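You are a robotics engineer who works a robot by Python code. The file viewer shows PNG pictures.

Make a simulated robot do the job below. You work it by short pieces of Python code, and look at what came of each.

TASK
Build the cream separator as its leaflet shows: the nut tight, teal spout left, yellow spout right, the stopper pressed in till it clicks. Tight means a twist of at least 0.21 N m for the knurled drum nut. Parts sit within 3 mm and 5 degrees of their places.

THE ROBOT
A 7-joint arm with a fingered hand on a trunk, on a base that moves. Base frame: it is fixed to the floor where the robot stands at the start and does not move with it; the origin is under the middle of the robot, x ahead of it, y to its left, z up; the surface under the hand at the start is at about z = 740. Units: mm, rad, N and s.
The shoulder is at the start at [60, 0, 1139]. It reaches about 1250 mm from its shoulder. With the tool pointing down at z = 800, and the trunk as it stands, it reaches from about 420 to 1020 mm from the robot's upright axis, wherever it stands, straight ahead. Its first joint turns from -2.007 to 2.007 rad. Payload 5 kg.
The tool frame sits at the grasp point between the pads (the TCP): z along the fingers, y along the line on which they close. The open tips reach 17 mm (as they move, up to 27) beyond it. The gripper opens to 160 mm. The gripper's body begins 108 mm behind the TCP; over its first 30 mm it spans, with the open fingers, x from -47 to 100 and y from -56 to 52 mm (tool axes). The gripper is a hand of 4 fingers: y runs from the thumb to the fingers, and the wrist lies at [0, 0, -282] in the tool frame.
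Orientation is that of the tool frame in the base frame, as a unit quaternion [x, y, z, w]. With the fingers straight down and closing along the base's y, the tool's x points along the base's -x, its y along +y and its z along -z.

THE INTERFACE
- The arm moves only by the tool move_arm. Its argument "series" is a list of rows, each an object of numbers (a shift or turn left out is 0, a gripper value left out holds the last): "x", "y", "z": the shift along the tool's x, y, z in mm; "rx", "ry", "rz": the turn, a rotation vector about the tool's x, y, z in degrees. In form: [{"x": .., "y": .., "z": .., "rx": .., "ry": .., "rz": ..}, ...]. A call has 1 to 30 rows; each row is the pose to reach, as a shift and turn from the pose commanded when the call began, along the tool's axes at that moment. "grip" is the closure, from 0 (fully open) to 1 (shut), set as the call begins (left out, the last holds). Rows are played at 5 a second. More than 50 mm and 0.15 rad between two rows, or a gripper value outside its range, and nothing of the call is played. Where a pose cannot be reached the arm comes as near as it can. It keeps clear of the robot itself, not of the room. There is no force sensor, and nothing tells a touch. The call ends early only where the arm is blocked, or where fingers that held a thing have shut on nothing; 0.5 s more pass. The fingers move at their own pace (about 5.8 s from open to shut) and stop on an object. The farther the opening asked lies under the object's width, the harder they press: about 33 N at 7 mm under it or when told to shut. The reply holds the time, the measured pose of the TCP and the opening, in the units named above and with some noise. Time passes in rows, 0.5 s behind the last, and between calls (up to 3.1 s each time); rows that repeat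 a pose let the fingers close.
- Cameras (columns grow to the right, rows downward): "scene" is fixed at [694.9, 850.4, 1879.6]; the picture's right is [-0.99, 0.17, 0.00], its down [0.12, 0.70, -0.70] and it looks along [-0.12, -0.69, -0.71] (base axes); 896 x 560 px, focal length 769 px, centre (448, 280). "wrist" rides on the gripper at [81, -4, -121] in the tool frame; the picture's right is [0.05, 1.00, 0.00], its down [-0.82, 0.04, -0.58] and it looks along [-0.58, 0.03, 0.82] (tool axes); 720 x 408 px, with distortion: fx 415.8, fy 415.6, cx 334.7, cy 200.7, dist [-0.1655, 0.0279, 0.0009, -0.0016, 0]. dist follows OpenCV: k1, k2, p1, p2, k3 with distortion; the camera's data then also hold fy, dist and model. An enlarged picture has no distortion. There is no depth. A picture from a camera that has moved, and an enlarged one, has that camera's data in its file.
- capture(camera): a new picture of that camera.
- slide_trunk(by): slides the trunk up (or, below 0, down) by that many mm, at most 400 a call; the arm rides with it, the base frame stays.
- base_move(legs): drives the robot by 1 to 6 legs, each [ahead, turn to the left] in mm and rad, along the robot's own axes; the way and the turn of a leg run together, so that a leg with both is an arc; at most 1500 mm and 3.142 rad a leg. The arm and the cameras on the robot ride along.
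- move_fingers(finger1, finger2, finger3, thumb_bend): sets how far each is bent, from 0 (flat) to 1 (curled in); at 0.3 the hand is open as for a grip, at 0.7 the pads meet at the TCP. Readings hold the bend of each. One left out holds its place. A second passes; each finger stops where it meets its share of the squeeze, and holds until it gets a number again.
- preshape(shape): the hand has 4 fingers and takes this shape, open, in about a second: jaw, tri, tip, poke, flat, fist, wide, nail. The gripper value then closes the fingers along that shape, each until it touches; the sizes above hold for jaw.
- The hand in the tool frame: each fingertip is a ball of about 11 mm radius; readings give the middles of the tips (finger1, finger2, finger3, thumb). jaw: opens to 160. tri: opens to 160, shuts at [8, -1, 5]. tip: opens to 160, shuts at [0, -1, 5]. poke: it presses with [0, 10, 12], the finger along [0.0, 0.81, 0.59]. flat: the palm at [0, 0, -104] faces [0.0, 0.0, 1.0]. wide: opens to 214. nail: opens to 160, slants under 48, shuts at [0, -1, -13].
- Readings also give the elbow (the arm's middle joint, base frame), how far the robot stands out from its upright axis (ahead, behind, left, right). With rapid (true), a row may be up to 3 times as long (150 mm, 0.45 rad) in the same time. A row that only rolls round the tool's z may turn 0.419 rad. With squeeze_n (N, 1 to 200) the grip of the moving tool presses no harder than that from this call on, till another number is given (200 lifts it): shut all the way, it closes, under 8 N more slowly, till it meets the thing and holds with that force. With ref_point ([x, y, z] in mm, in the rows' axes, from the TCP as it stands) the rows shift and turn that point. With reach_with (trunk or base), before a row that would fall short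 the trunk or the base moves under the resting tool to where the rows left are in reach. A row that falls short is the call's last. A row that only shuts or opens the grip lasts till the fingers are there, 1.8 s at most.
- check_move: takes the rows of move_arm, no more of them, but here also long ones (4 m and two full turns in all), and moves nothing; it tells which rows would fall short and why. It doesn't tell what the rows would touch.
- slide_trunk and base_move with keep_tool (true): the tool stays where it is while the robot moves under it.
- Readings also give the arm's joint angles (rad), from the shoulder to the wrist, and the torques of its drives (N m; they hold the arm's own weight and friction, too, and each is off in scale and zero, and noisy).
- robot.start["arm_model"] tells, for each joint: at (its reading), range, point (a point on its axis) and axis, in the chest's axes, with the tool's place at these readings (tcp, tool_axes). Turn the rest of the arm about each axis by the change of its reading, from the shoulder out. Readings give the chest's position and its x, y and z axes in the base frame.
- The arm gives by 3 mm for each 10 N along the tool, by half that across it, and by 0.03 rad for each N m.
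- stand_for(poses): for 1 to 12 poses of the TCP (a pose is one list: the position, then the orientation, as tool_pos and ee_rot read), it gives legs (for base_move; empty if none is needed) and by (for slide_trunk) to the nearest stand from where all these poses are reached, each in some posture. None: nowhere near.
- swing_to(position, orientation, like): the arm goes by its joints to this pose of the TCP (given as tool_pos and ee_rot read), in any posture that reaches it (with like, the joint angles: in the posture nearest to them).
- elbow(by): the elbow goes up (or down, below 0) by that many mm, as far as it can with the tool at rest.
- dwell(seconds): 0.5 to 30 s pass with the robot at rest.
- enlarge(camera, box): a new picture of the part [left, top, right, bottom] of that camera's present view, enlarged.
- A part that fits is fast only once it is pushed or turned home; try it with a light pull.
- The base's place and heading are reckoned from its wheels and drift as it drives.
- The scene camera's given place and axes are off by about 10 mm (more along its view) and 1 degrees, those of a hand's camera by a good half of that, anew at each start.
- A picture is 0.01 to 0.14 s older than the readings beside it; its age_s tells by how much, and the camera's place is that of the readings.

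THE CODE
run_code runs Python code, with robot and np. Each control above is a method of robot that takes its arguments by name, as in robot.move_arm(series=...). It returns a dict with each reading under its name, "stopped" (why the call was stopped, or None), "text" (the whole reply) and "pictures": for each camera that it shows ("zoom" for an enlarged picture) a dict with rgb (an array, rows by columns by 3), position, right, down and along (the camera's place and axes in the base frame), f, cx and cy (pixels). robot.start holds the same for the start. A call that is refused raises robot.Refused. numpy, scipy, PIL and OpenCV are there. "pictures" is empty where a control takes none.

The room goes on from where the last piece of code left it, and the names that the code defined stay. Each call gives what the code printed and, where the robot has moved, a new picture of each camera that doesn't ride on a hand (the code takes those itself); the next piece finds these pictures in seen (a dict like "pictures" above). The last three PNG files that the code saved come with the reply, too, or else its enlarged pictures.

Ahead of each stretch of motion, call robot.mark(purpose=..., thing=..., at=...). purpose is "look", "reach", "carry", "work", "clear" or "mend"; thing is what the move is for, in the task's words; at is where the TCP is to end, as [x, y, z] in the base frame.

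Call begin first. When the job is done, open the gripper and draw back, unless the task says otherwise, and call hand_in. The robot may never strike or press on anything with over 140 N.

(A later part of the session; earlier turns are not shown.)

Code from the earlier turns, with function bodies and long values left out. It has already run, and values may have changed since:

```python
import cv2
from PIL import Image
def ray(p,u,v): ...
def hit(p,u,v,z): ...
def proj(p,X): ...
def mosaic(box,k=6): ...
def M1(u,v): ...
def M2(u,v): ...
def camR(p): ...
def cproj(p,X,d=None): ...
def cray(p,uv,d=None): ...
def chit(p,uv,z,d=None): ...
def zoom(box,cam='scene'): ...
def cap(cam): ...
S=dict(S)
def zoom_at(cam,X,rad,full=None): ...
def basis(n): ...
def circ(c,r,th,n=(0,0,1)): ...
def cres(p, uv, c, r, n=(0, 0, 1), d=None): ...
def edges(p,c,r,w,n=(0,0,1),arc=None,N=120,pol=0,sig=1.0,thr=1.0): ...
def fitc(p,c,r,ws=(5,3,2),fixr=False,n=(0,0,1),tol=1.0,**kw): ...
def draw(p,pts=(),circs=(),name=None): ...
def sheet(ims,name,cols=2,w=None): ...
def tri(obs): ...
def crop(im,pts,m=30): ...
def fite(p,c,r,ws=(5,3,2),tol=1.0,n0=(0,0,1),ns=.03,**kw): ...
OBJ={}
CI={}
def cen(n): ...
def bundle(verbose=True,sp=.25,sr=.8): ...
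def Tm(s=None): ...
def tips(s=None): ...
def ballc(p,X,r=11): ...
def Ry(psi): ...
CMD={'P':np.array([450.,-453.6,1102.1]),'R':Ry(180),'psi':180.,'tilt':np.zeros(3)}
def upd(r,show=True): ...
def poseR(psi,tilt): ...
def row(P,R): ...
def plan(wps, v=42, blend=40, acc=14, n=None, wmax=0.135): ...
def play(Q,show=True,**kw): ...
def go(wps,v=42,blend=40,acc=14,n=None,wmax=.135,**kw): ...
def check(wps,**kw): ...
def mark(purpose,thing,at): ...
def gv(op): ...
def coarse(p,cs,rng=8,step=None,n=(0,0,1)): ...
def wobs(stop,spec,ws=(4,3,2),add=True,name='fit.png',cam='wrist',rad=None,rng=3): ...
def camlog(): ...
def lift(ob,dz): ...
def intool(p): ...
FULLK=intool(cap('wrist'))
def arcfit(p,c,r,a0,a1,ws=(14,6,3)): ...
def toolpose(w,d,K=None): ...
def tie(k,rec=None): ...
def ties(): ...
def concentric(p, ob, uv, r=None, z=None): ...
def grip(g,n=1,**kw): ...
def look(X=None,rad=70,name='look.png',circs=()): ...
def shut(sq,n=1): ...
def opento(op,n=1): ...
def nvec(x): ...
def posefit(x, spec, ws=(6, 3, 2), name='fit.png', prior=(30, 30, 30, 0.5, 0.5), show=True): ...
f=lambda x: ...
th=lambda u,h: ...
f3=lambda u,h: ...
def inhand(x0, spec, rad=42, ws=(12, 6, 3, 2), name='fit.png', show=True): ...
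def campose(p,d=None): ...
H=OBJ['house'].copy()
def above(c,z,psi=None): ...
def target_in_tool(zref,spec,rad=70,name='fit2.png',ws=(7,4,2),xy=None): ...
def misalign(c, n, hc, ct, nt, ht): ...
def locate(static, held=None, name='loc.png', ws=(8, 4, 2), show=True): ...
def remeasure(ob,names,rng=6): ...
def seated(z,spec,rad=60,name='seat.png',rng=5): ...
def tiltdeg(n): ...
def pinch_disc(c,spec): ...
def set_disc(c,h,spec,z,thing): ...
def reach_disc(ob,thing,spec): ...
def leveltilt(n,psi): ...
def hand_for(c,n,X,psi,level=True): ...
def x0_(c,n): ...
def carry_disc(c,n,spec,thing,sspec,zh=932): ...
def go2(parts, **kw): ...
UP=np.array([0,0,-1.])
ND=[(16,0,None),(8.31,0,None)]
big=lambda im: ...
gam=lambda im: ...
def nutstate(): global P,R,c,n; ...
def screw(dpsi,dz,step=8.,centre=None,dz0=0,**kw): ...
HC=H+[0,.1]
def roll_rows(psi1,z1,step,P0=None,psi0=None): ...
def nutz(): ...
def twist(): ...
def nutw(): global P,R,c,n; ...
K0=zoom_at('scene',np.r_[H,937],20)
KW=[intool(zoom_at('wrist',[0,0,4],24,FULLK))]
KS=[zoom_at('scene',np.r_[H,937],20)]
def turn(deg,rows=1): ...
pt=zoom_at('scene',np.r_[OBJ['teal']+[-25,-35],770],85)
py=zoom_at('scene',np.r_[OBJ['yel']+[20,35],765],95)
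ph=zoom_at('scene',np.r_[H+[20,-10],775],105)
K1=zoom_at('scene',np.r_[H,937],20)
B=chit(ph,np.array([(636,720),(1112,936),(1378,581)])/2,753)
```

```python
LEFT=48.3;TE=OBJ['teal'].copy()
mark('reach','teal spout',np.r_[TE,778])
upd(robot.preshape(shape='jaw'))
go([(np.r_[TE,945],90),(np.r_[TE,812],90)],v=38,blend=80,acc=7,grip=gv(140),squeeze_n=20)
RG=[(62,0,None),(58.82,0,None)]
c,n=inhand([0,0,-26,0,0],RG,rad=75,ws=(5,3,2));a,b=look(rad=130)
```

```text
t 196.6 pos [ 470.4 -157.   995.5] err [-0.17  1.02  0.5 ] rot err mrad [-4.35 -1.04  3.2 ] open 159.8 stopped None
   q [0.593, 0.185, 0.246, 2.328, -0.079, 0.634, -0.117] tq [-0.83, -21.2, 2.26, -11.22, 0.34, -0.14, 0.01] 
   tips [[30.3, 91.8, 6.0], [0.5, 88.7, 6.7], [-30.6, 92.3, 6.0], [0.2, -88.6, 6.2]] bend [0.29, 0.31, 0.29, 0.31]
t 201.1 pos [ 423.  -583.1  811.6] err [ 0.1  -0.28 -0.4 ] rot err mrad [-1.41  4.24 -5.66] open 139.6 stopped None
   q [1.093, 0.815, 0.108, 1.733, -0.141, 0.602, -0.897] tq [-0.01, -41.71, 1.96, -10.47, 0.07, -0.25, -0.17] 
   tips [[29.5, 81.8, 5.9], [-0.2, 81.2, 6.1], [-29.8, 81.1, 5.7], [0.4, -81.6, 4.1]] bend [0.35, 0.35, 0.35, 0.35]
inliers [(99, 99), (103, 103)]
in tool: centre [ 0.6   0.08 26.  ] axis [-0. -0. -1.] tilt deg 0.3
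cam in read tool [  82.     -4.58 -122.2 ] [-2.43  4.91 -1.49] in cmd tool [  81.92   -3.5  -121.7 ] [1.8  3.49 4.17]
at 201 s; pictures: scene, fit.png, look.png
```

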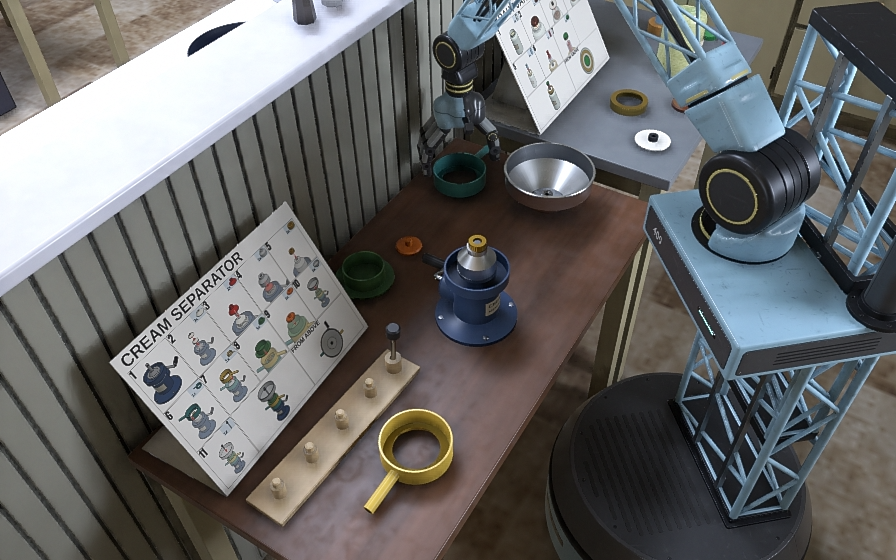

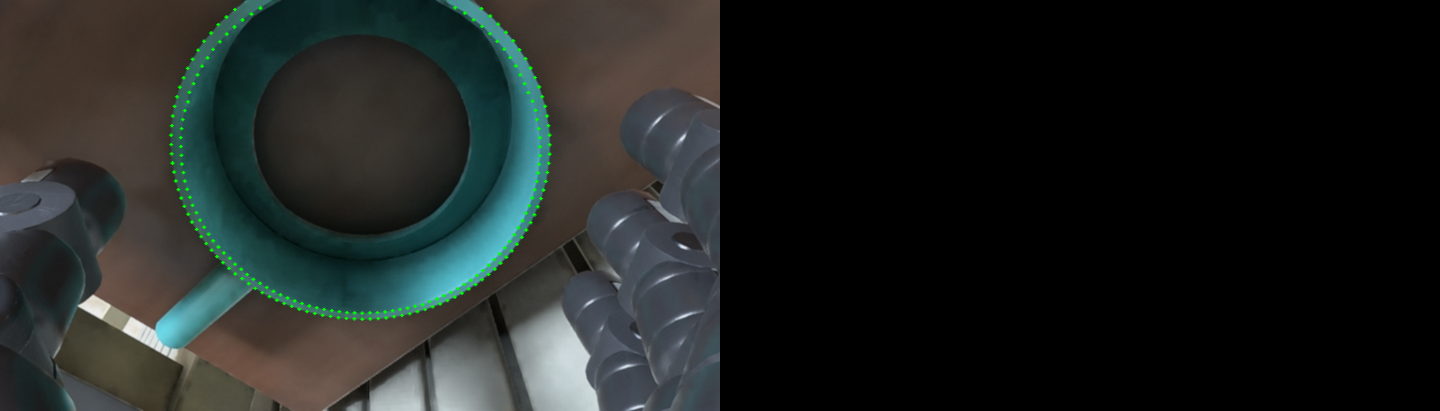

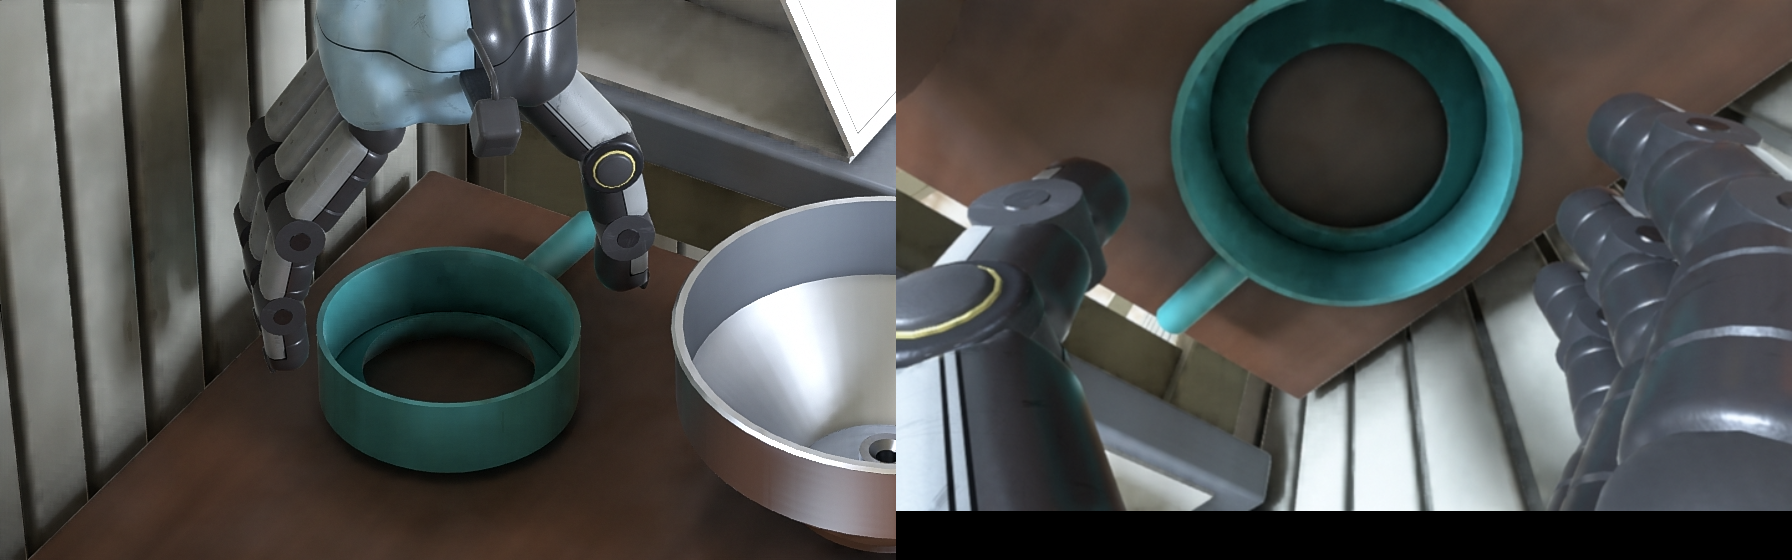

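```python
go([(CMD['P']+CMD['R']@(c-[0,-.3,-8]),None)],v=10,acc=5)
shut(20,1)
c,n=inhand([0,0,8,0,0],RG,rad=75,ws=(4,3,2))
def spout(c,n,ang):
    a_=np.radians(ang);d=np.array([np.cos(a_),np.sin(a_),0]);d-=n*(d@n);e=c-27.5*n+135*d
    p=intool(zoom_at('wrist',e-15*d,40,FULLK));ax=d-n*.095
    return draw(p,circs=[(e,9,ax),(e-ax*40,9,ax)])
a,b=look(rad=110);Image.fromarray(spout(c,n,90+131.8)).save('b.png')
```

```text
t 202.7 pos [ 423.8 -582.8  777.9] err [ 0.52 -0.59 -0.1 ] rot err mrad [-1.41  4.24 -5.66] open 139.6 stopped None
   q [1.086, 0.869, 0.099, 1.723, -0.147, 0.559, -0.892] tq [-0.86, -43.1, 3.17, -11.56, 0.08, -0.11, -0.23] 
   tips [[29.5, 81.8, 5.9], [-0.2, 81.2, 6.1], [-29.8, 81.1, 5.7], [0.4, -81.6, 4.1]] bend [0.35, 0.35, 0.35, 0.35]
t 204.8 pos [ 423.8 -582.8  778.1] err [ 0.52 -0.59  0.1 ] rot err mrad [-1.41  1.41 -5.66] open 111.1 stopped None
   q [1.087, 0.869, 0.099, 1.723, -0.147, 0.557, -0.894] tq [-0.33, -43.61, 1.89, -9.69, 0.29, -0.19, -0.13] 
   tips [[30.1, 63.5, 6.7], [0.4, 68.5, 6.3], [-29.7, 62.7, 5.6], [-0.9, -73.5, 3.8]] bend [0.44, 0.41, 0.44, 0.41]
inliers [(106, 107), (115, 120)]
in tool: centre [ 0.53 -1.08 -8.58] axis [-0.01  0.   -1.  ] tilt deg 0.4
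cam in read tool [  81.8    -4.73 -120.51] [ 1.65  4.82 -2.74] in cmd tool [  81.41   -3.58 -120.5 ] [3.05 3.42 2.93]
at 205 s; pictures: scene, fit.png, look.png, b.png
```

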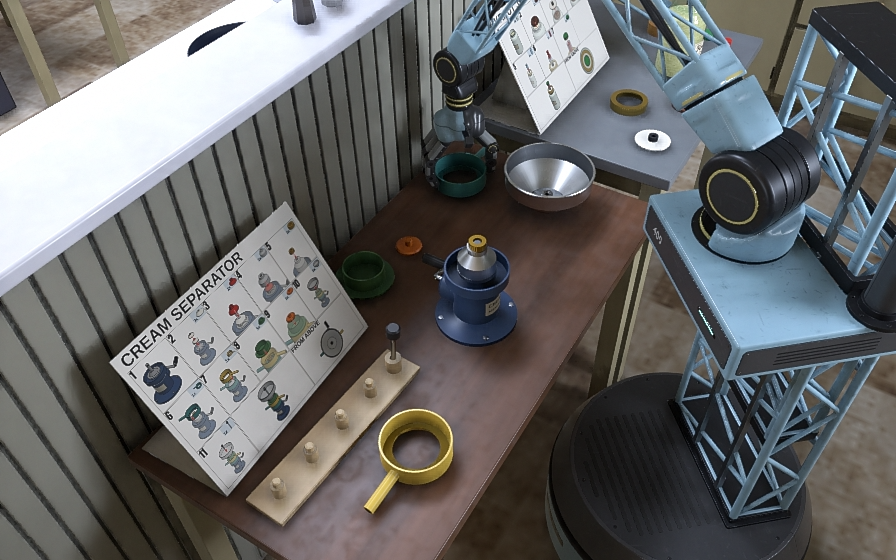

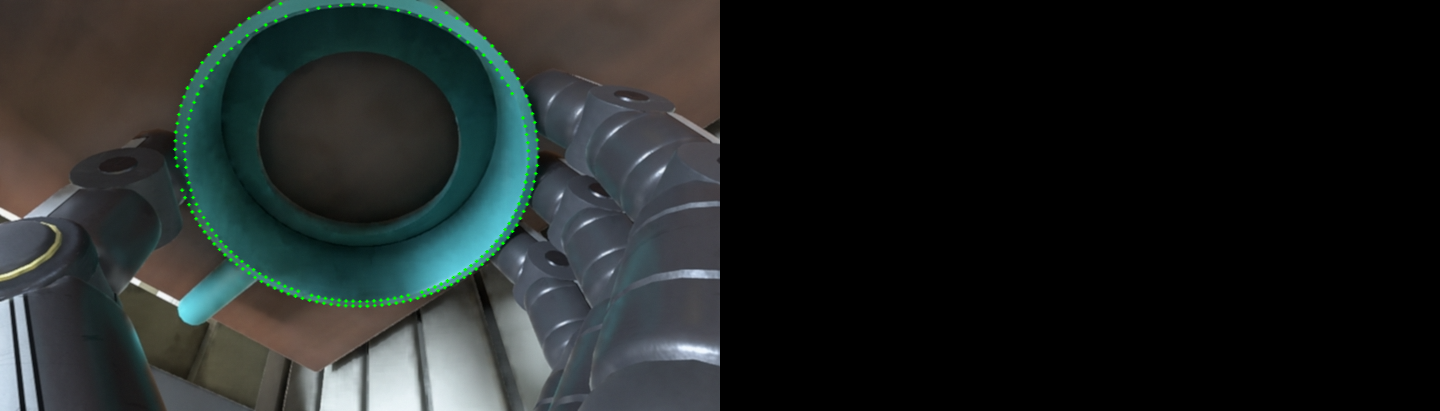

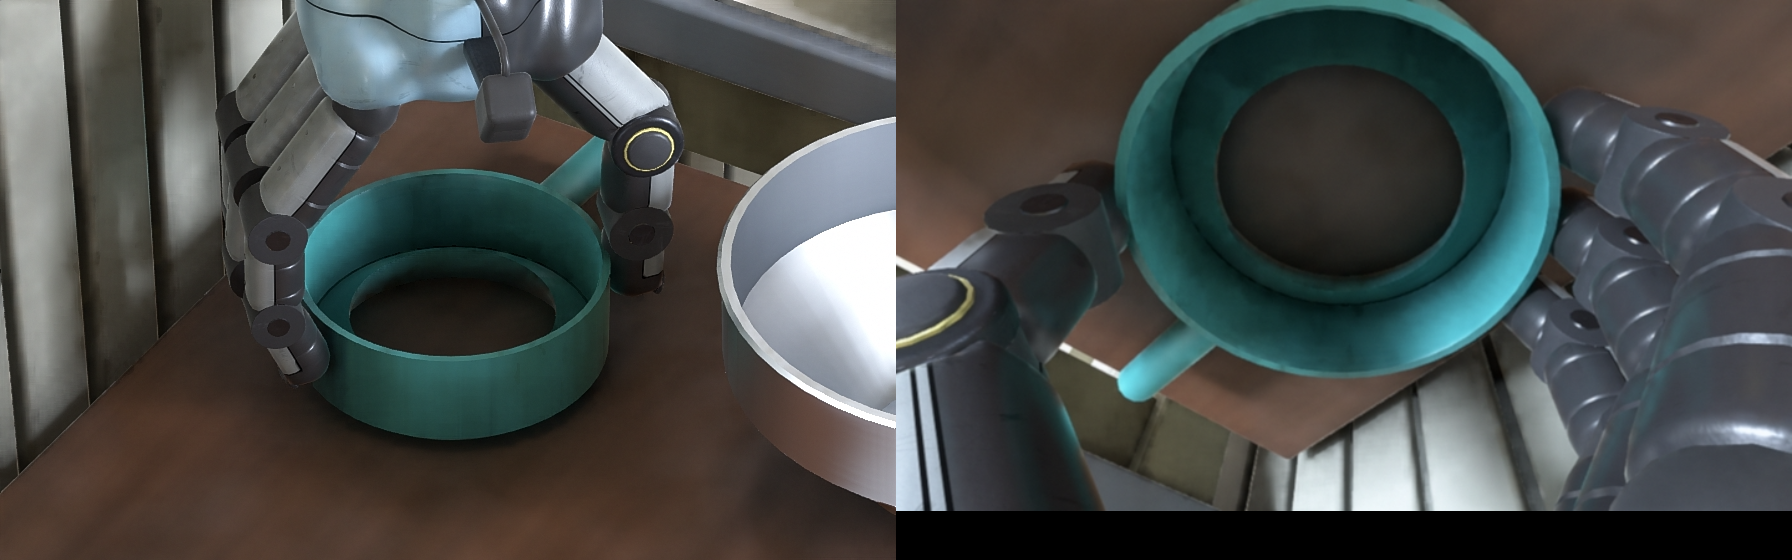

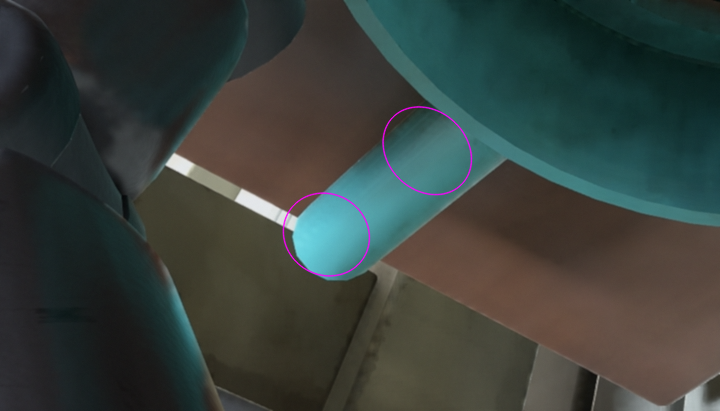

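```python
ANG=221.0;psi=LEFT+ANG-360
mark('carry','teal spout',np.r_[H,905.5])
wp=[(CMD['P']+[-6,14,130],88),(np.array([455,-330,1015.]),-10),hand_for(c,UP,np.r_[H,1012],psi)]
print(len(plan(wp,v=45,blend=[45,80],acc=14,wmax=.145)))
go(wp,v=45,blend=[45,80],acc=14,wmax=.145)
c,n=inhand(x0_(c,n),RG,rad=75,ws=(4,3,2))
Image.fromarray(spout(c,n,ANG)).save('b.png');a,b=look(rad=110)
```

```text
27
t 210.6 pos [ 468.9 -155.9 1002.6] err [-0.6   1.68 -0.82] rot err mrad [-2.83  0.02 -1.93] open 109.7 stopped None
   q [-0.044, 0.18, -0.442, 2.325, 0.124, 0.656, 2.665] tq [0.0, -19.91, -0.67, -12.64, 0.04, -0.02, -0.12] 
   tips [[30.1, 63.5, 6.7], [0.4, 68.5, 6.3], [-29.7, 62.7, 5.6], [-0.9, -73.5, 3.8]] bend [0.44, 0.41, 0.45, 0.41]
inliers [(100, 106), (116, 117)]
in tool: centre [ 0.51 -1.43 -8.59] axis [-0.01  0.   -1.  ] tilt deg 0.5
cam in read tool [  82.17   -5.86 -121.47] [ 1.42  2.9  -2.28] in cmd tool [  80.17   -5.08 -120.88] [ 1.43  5.73 -0.35]
at 211 s; pictures: scene, fit.png, b.png, look.png
```

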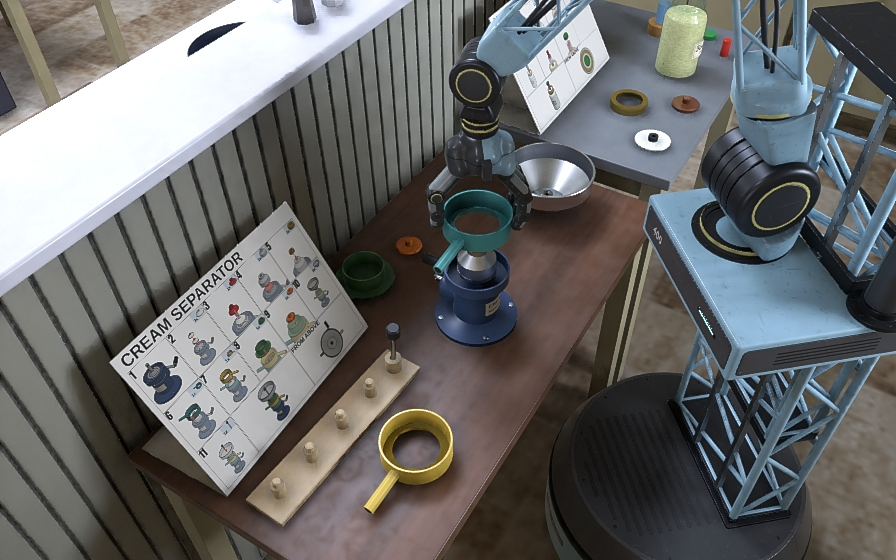

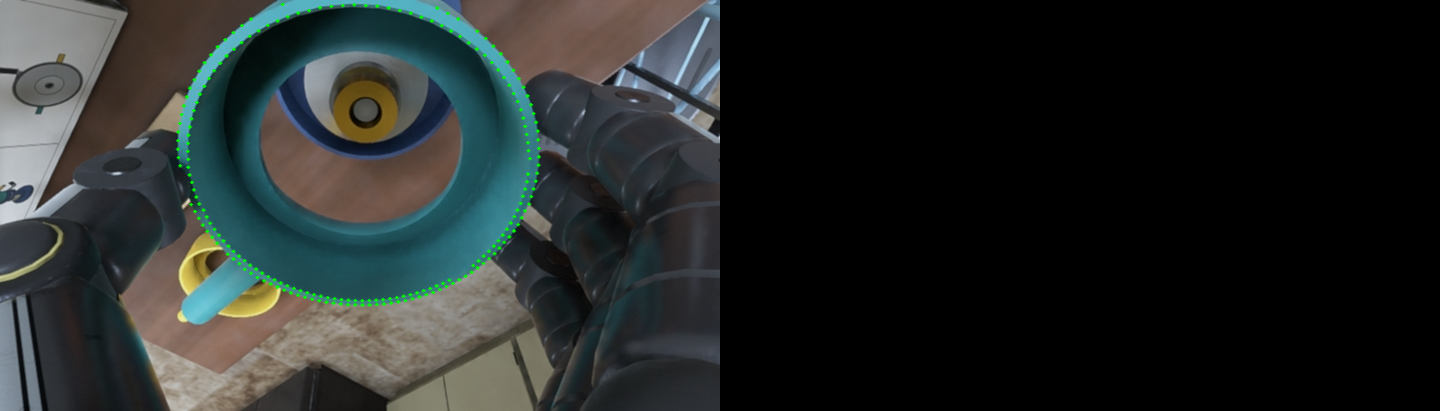

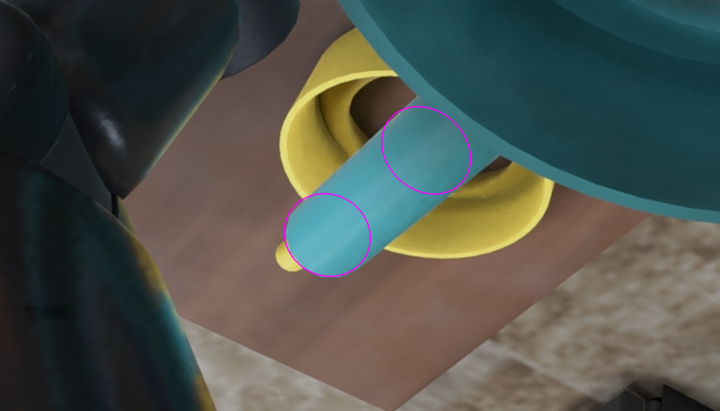

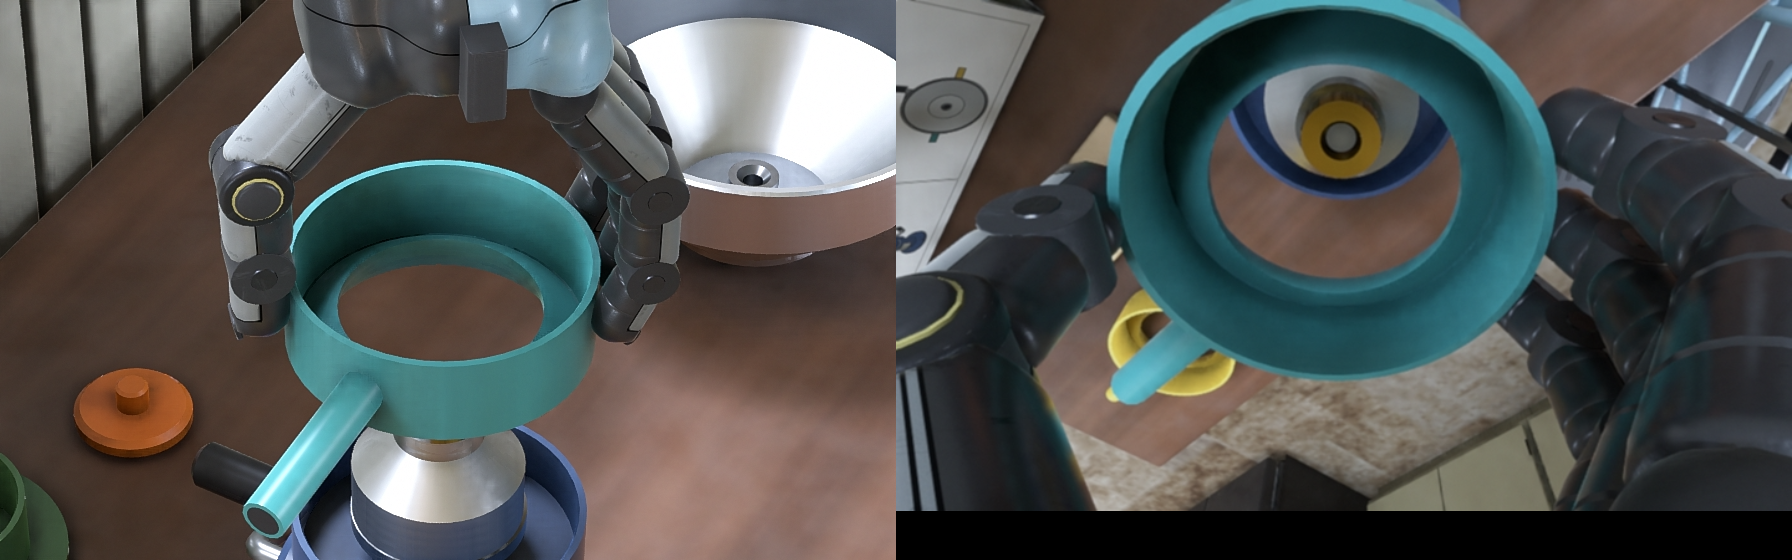

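```python
import inspect
w=hand_for(c,UP,np.r_[H,925.0],psi);print(w)
mark('carry','teal spout',hand_for(c,UP,np.r_[H,914.1],psi)[0])
go([w],v=16,acc=6)
P,R=locate([[('nut_o',None),('nut_i',None)]],(c,n,RG))
print('ring centre',P+R@c,'off',(P+R@c)[:2]-H,'axis',R@n)
```

```text
(array([ 469.14, -157.59,  916.41]), -90.69999999999999, array([0., 0., 0.]))
t 212.5 pos [ 469.1 -157.9  915.7] err [-0.04 -0.31 -0.71] rot err mrad [1.42 1.41 0.9 ] open 109.6 stopped None
   q [0.065, 0.351, -0.34, 2.37, 0.265, 0.456, 2.531] tq [-1.47, -25.16, -1.02, -8.42, 0.23, 0.06, -0.15] 
   tips [[30.1, 63.5, 6.7], [0.4, 68.5, 6.3], [-29.7, 62.7, 5.6], [-0.9, -73.5, 3.8]] bend [0.44, 0.41, 0.44, 0.42]
inliers [(119, 120), (112, 119), (101, 114), (99, 112)]
true-cmd [ 0.47  0.14 -0.69] [3.55 2.21 0.92] true-read [0.51 0.45 0.02] true-camread [-0.34 -0.39  1.37]
ring centre [ 471.06 -158.01  924.31] off [0.49 0.11] axis [-0.  0.  1.]
at 212 s; pictures: scene, loc.png
```

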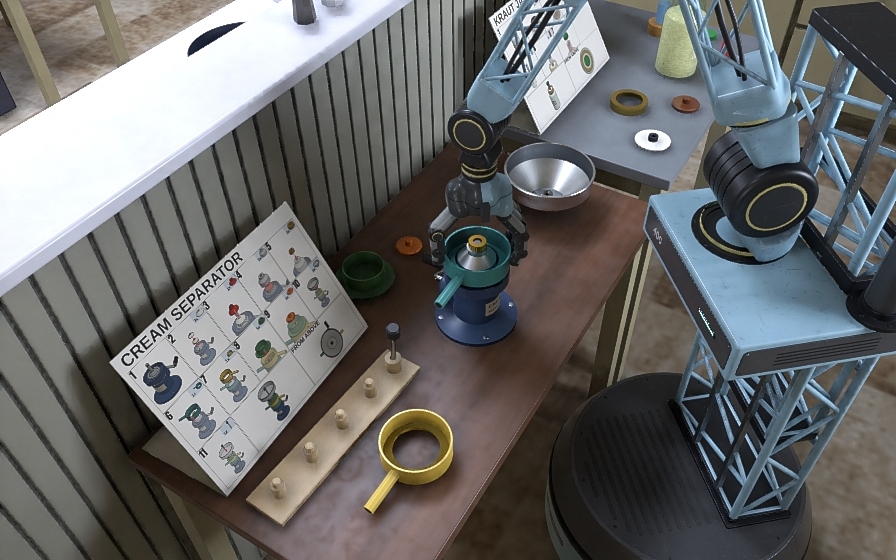

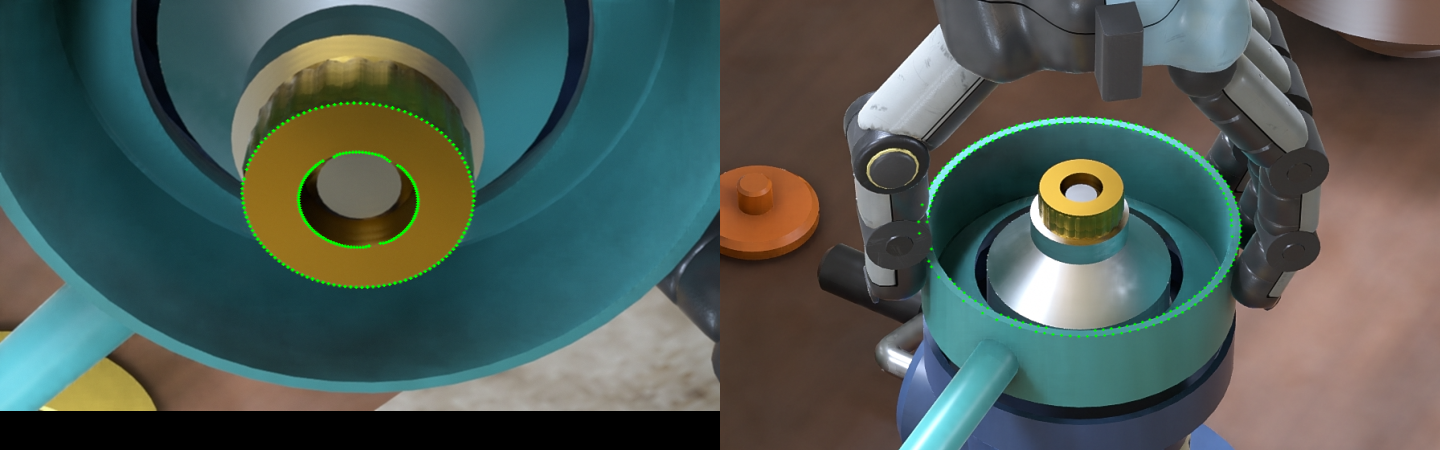

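```python
X=P+R@c;d=np.r_[H,913.6]-X
go([(CMD['P']+[d[0],d[1],-3],psi),(CMD['P']+d,psi)],v=4,acc=3,blend=1)
P,R=locate([[('nut_o',None),('nut_i',None)]],(c,n,RG))
print('ring centre',P+R@c,'off',(P+R@c)[:2]-H,'axis',R@n)
seated(914.1,RG,rad=85)
```

```text
t 213.6 pos [ 468.8 -159.   906.7] err [ 0.15 -1.3   1.  ] rot err mrad [0.   0.   2.32] open 109.6 stopped None
   q [0.077, 0.372, -0.326, 2.372, 0.283, 0.431, 2.513] tq [-0.14, -24.53, -0.89, -8.57, 0.21, -0.09, -0.11] 
   tips [[30.1, 63.5, 6.7], [0.4, 68.5, 6.3], [-29.7, 62.7, 5.6], [-0.9, -73.5, 3.8]] bend [0.44, 0.41, 0.44, 0.42]
inliers [(120, 120), (111, 118), (95, 113), (102, 114)]
true-cmd [0.9  0.4  0.32] [2.91 1.48 2.36] true-read [ 0.76  1.7  -0.67] true-camread [-0.76 -1.24  0.68]
ring centre [ 471.   -157.85  914.61] off [0.43 0.27] axis [-0.  0.  1.]
inliers [(109, 113), (108, 118)]
if on the axis: z 914.54 side offset [ 0.2  -0.04] tilt deg [-0.1  -0.33]
at 214 s; pictures: scene, loc.png, seat.png
```

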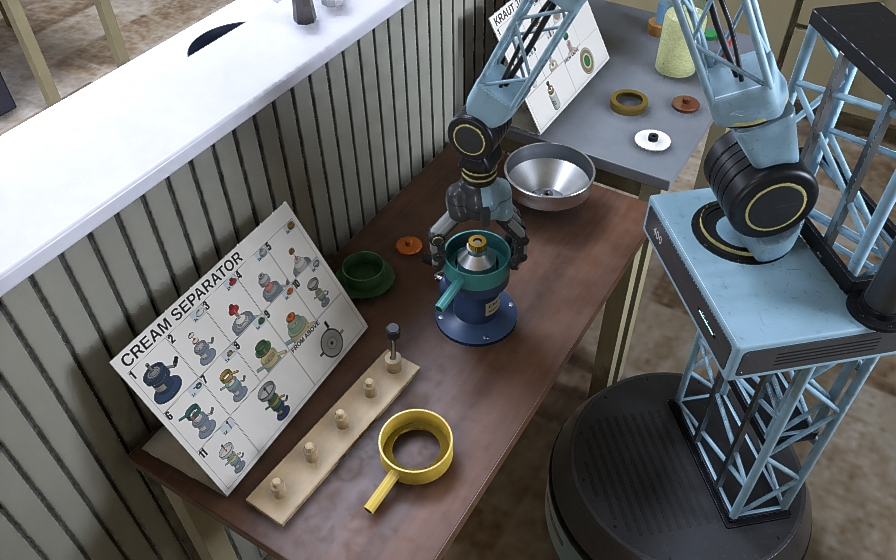

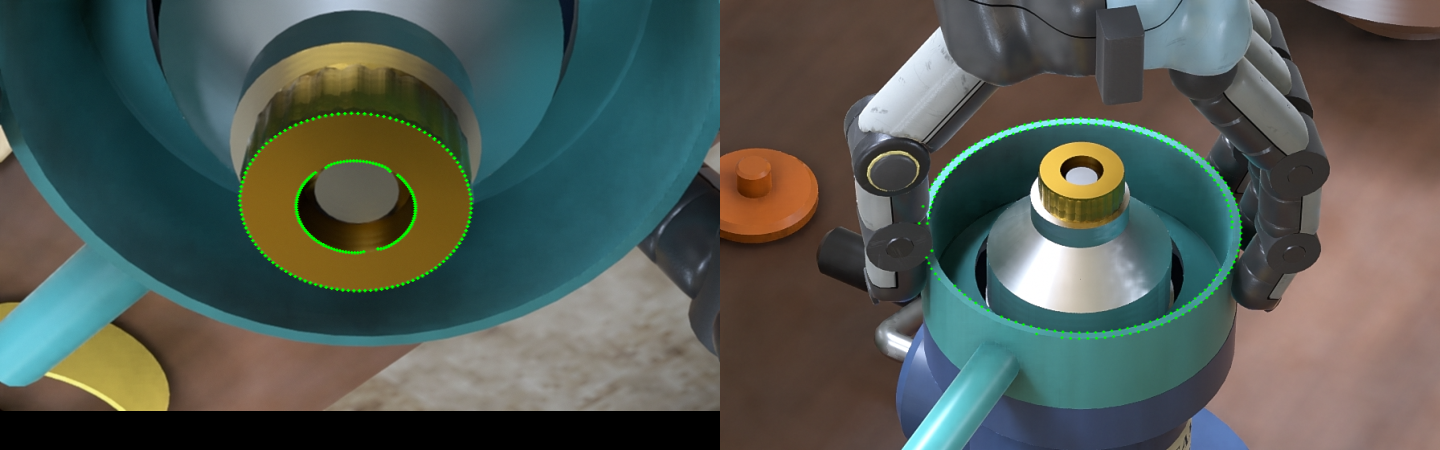

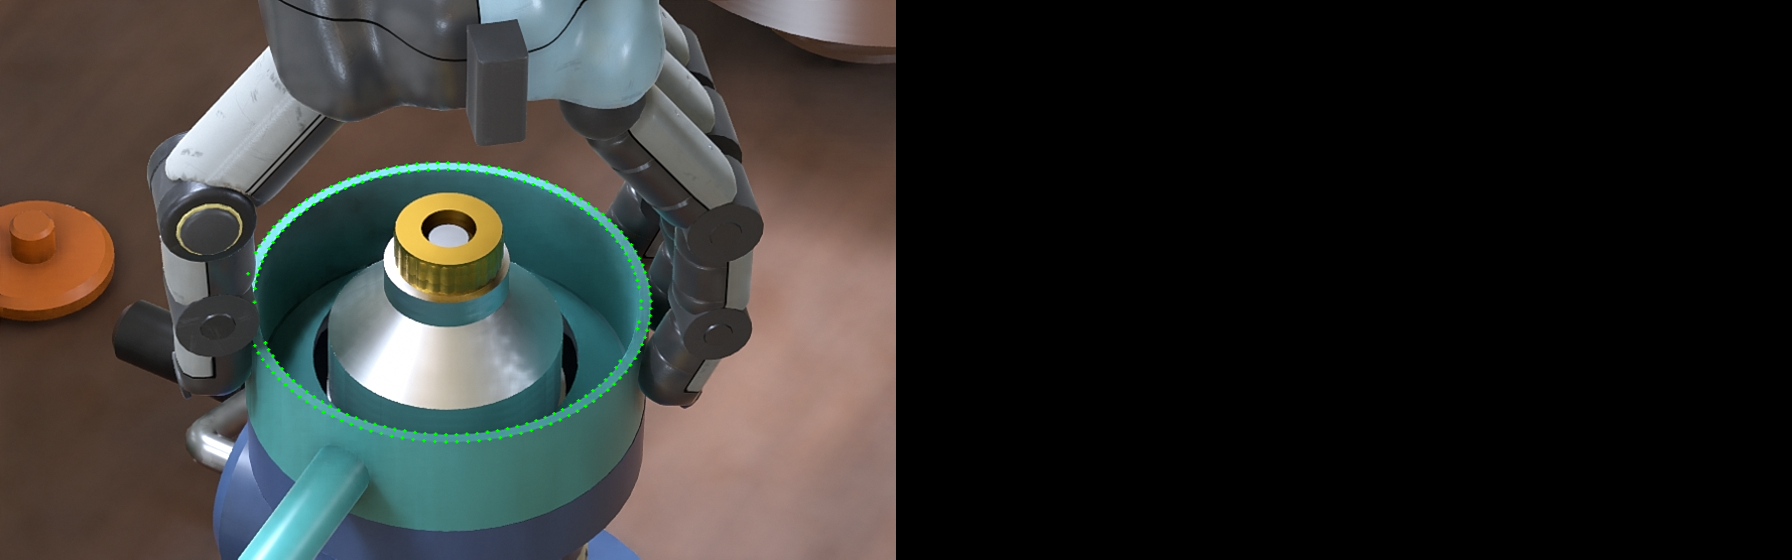

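```python
remeasure('yel',[('yel_o',None),('yel_i',None)])
Y=OBJ['yel']
mark('clear','teal spout',np.r_[CMD['P'][:2],985])
opento(140)
psi=-92.
mark('reach','yellow spout',np.r_[Y,778.2])
wps=[(np.r_[CMD['P'][:2],990],CMD['psi']),(np.r_[Y,990-40],psi),(np.r_[Y,825],psi)]
check(wps,blend=[25,90])
go(wps,blend=[25,90])
seated(914.1,RG,rad=85)
P,R=locate([[('yel_o',None),('yel_i',None)]])
print('ring in tool',R.T@(cen('yel_o')-P))
```

```text
yel_o shift [-0.01 -0.15] dr -0.04 [-0.26 -0.11] 120 0.16
yel_i shift [-0.02 -0.12] dr -0.05 [0.09 0.73] 109 0.24
yel [635.28 135.84]
t 215.2 pos [ 468.7 -159.   906.7] err [ 0.05 -1.3   1.  ] rot err mrad [ 1.41 -1.42  0.9 ] open 140.1 stopped None
   q [0.077, 0.37, -0.325, 2.374, 0.284, 0.431, 2.512] tq [-1.02, -24.64, -1.83, -9.69, 0.17, -0.13, -0.16] 
   tips [[30.6, 80.6, 6.4], [-0.8, 82.0, 7.7], [-30.3, 80.3, 5.2], [0.1, -81.9, 3.6]] bend [0.35, 0.34, 0.35, 0.35]
15 rows
every row is in reach
fingertips at the last pose, as now bent (base frame): [[554.0, 108.0, 819.0], [554.0, 138.0, 818.0], [555.0, 168.0, 819.0], [717.0, 133.0, 821.0]]
t 218.7 pos [635.2 136.6 824.6] err [-0.08  0.76 -0.4 ] rot err mrad [-1.44 -1.39  0.96] open 140.0 stopped None
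   q [-0.707, 0.778, -0.597, 2.004, 0.771, 0.599, 2.754] tq [-0.39, -36.21, -6.16, -8.89, 0.19, -0.23, -0.19] 
   tips [[30.6, 80.6, 6.4], [-0.1, 80.9, 5.8], [-30.3, 80.3, 5.2], [0.1, -81.9, 3.6]] bend [0.35, 0.35, 0.35, 0.35]
inliers [(68, 102), (84, 100)]
if on the axis: z 914.19 side offset [ 0.15 -0.03] tilt deg [ 0.14 -0.06]
inliers [(97, 97), (100, 100)]
true-cmd [-0.33  1.   -0.93] [-1.05 -1.31  0.96] true-read [-0.25  0.23 -0.53] true-camread [ 0.62 -0.28  0.4 ]
ring in tool [ 0.95 -0.31 37.7 ]
at 219 s; pictures: scene, y.png, seat.png, loc.png
```

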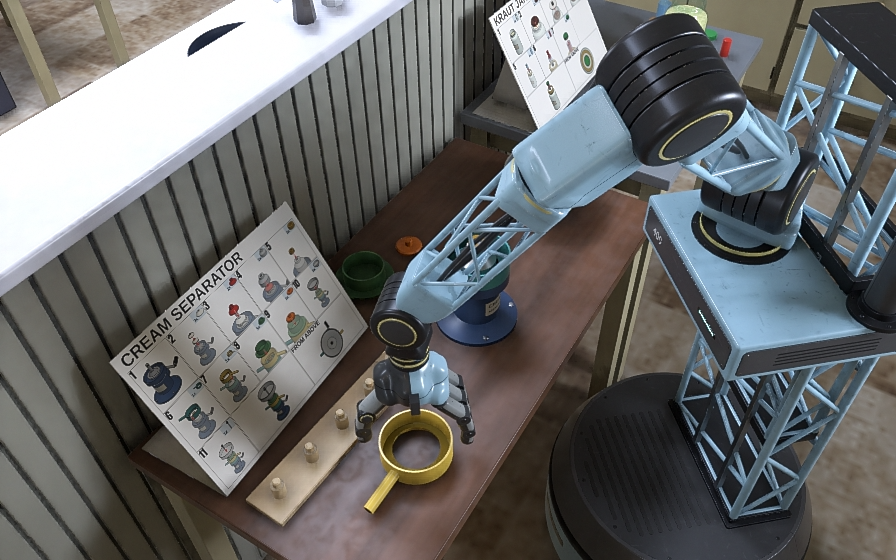

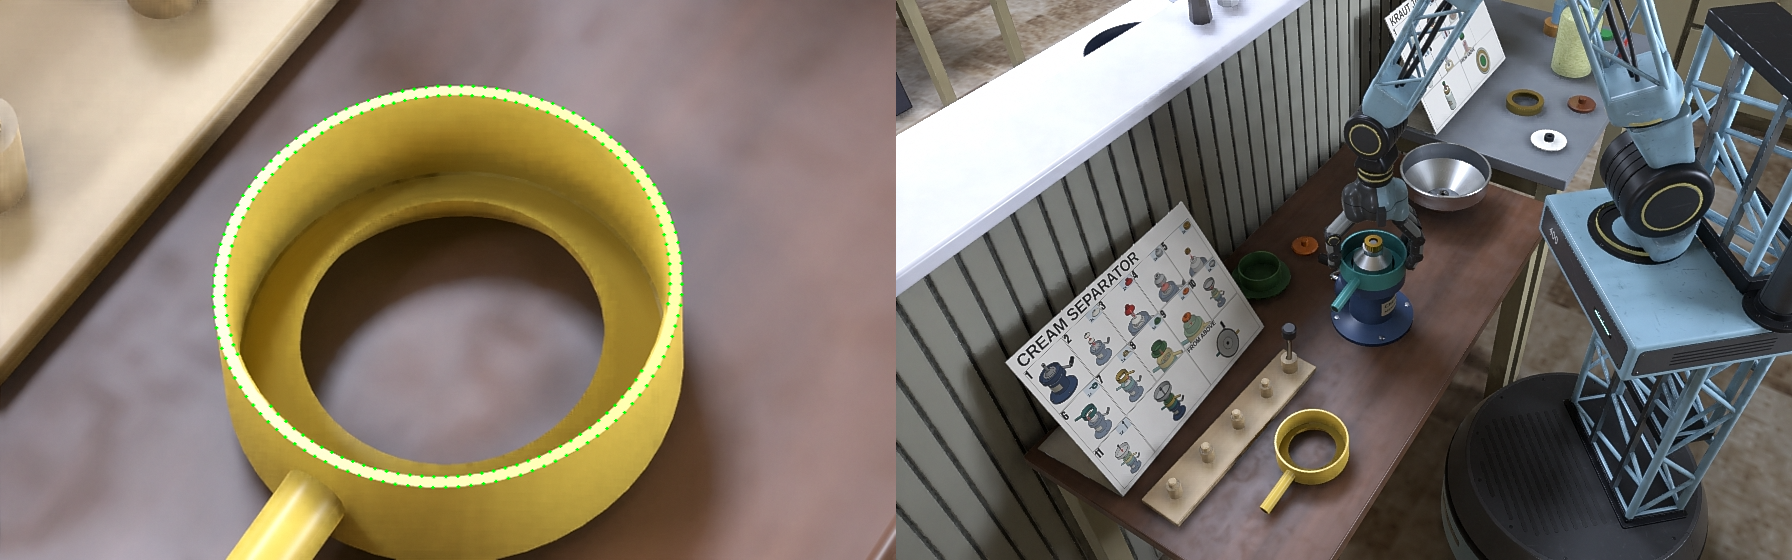

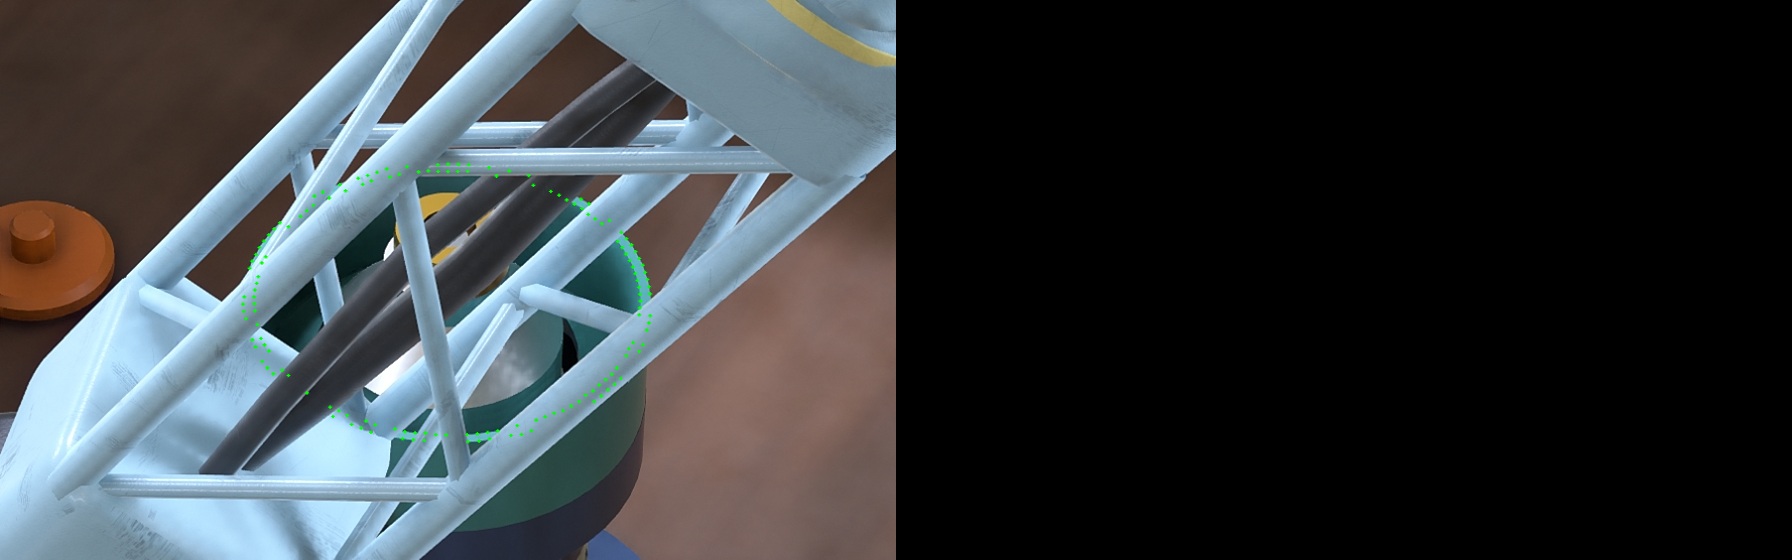

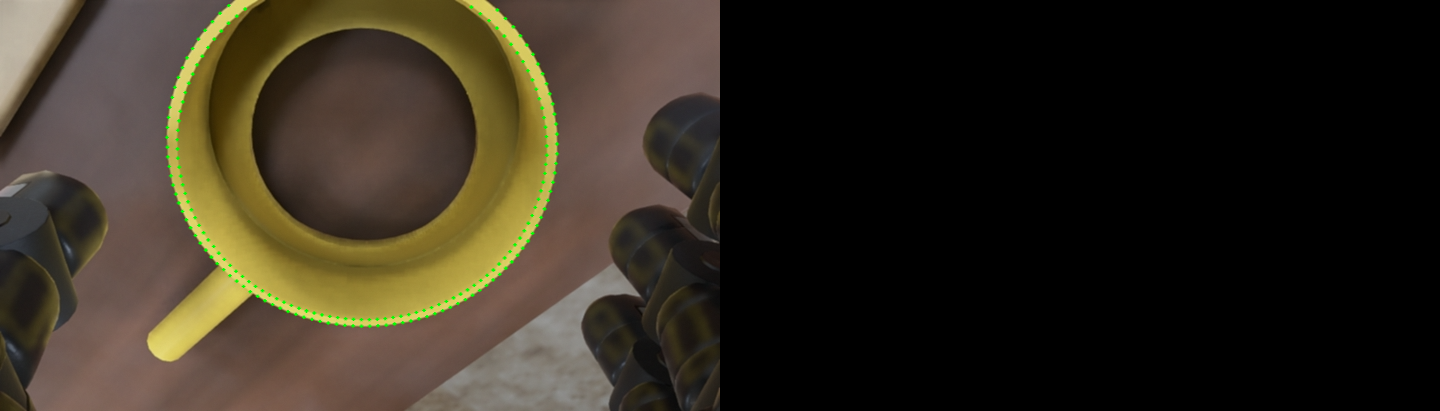

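```python
T=np.r_[Y,778.8]+Ry(psi)@[0,1.2,0]-np.r_[-.2,.7,0]
go([(T,psi)],v=16,acc=7)
shut(20)
c,n=inhand([0,1.4,8,0,0],RG,rad=75,ws=(6,4,3,2))
ANG=(psi-46.8)%360
sheet([spout(c,n,ANG),draw(zoom_at('scene',Tm()[0],120))],'sp.png',2)
```

```text
t 220.2 pos [634.3 134.  779. ] err [ 0.02 -1.18  0.2 ] rot err mrad [-1.44 -1.39  0.96] open 140.0 stopped None
   q [-0.654, 0.845, -0.529, 1.993, 0.834, 0.532, 2.702] tq [-0.79, -37.44, -5.35, -7.81, 0.15, 0.01, -0.1] 
   tips [[30.6, 80.6, 6.4], [-0.1, 80.9, 5.8], [-30.3, 80.3, 5.2], [0.1, -81.9, 3.6]] bend [0.35, 0.35, 0.35, 0.35]
t 222.2 pos [634.2 134.4 778.9] err [-0.08 -0.78  0.1 ] rot err mrad [0.   0.   0.96] open 112.4 stopped None
   q [-0.654, 0.845, -0.529, 1.993, 0.834, 0.532, 2.702] tq [-0.72, -37.46, -5.81, -7.84, -0.01, 0.05, -0.09] 
   tips [[29.9, 63.9, 6.5], [0.3, 70.5, 7.0], [-30.0, 62.9, 5.8], [0.1, -72.7, 4.6]] bend [0.43, 0.4, 0.44, 0.41]
inliers [(105, 107), (116, 120)]
in tool: centre [-0.01 -0.46 -8.1 ] axis [-0. -0. -1.] tilt deg 0.2
at 222 s; pictures: scene, fit.png, sp.png
```

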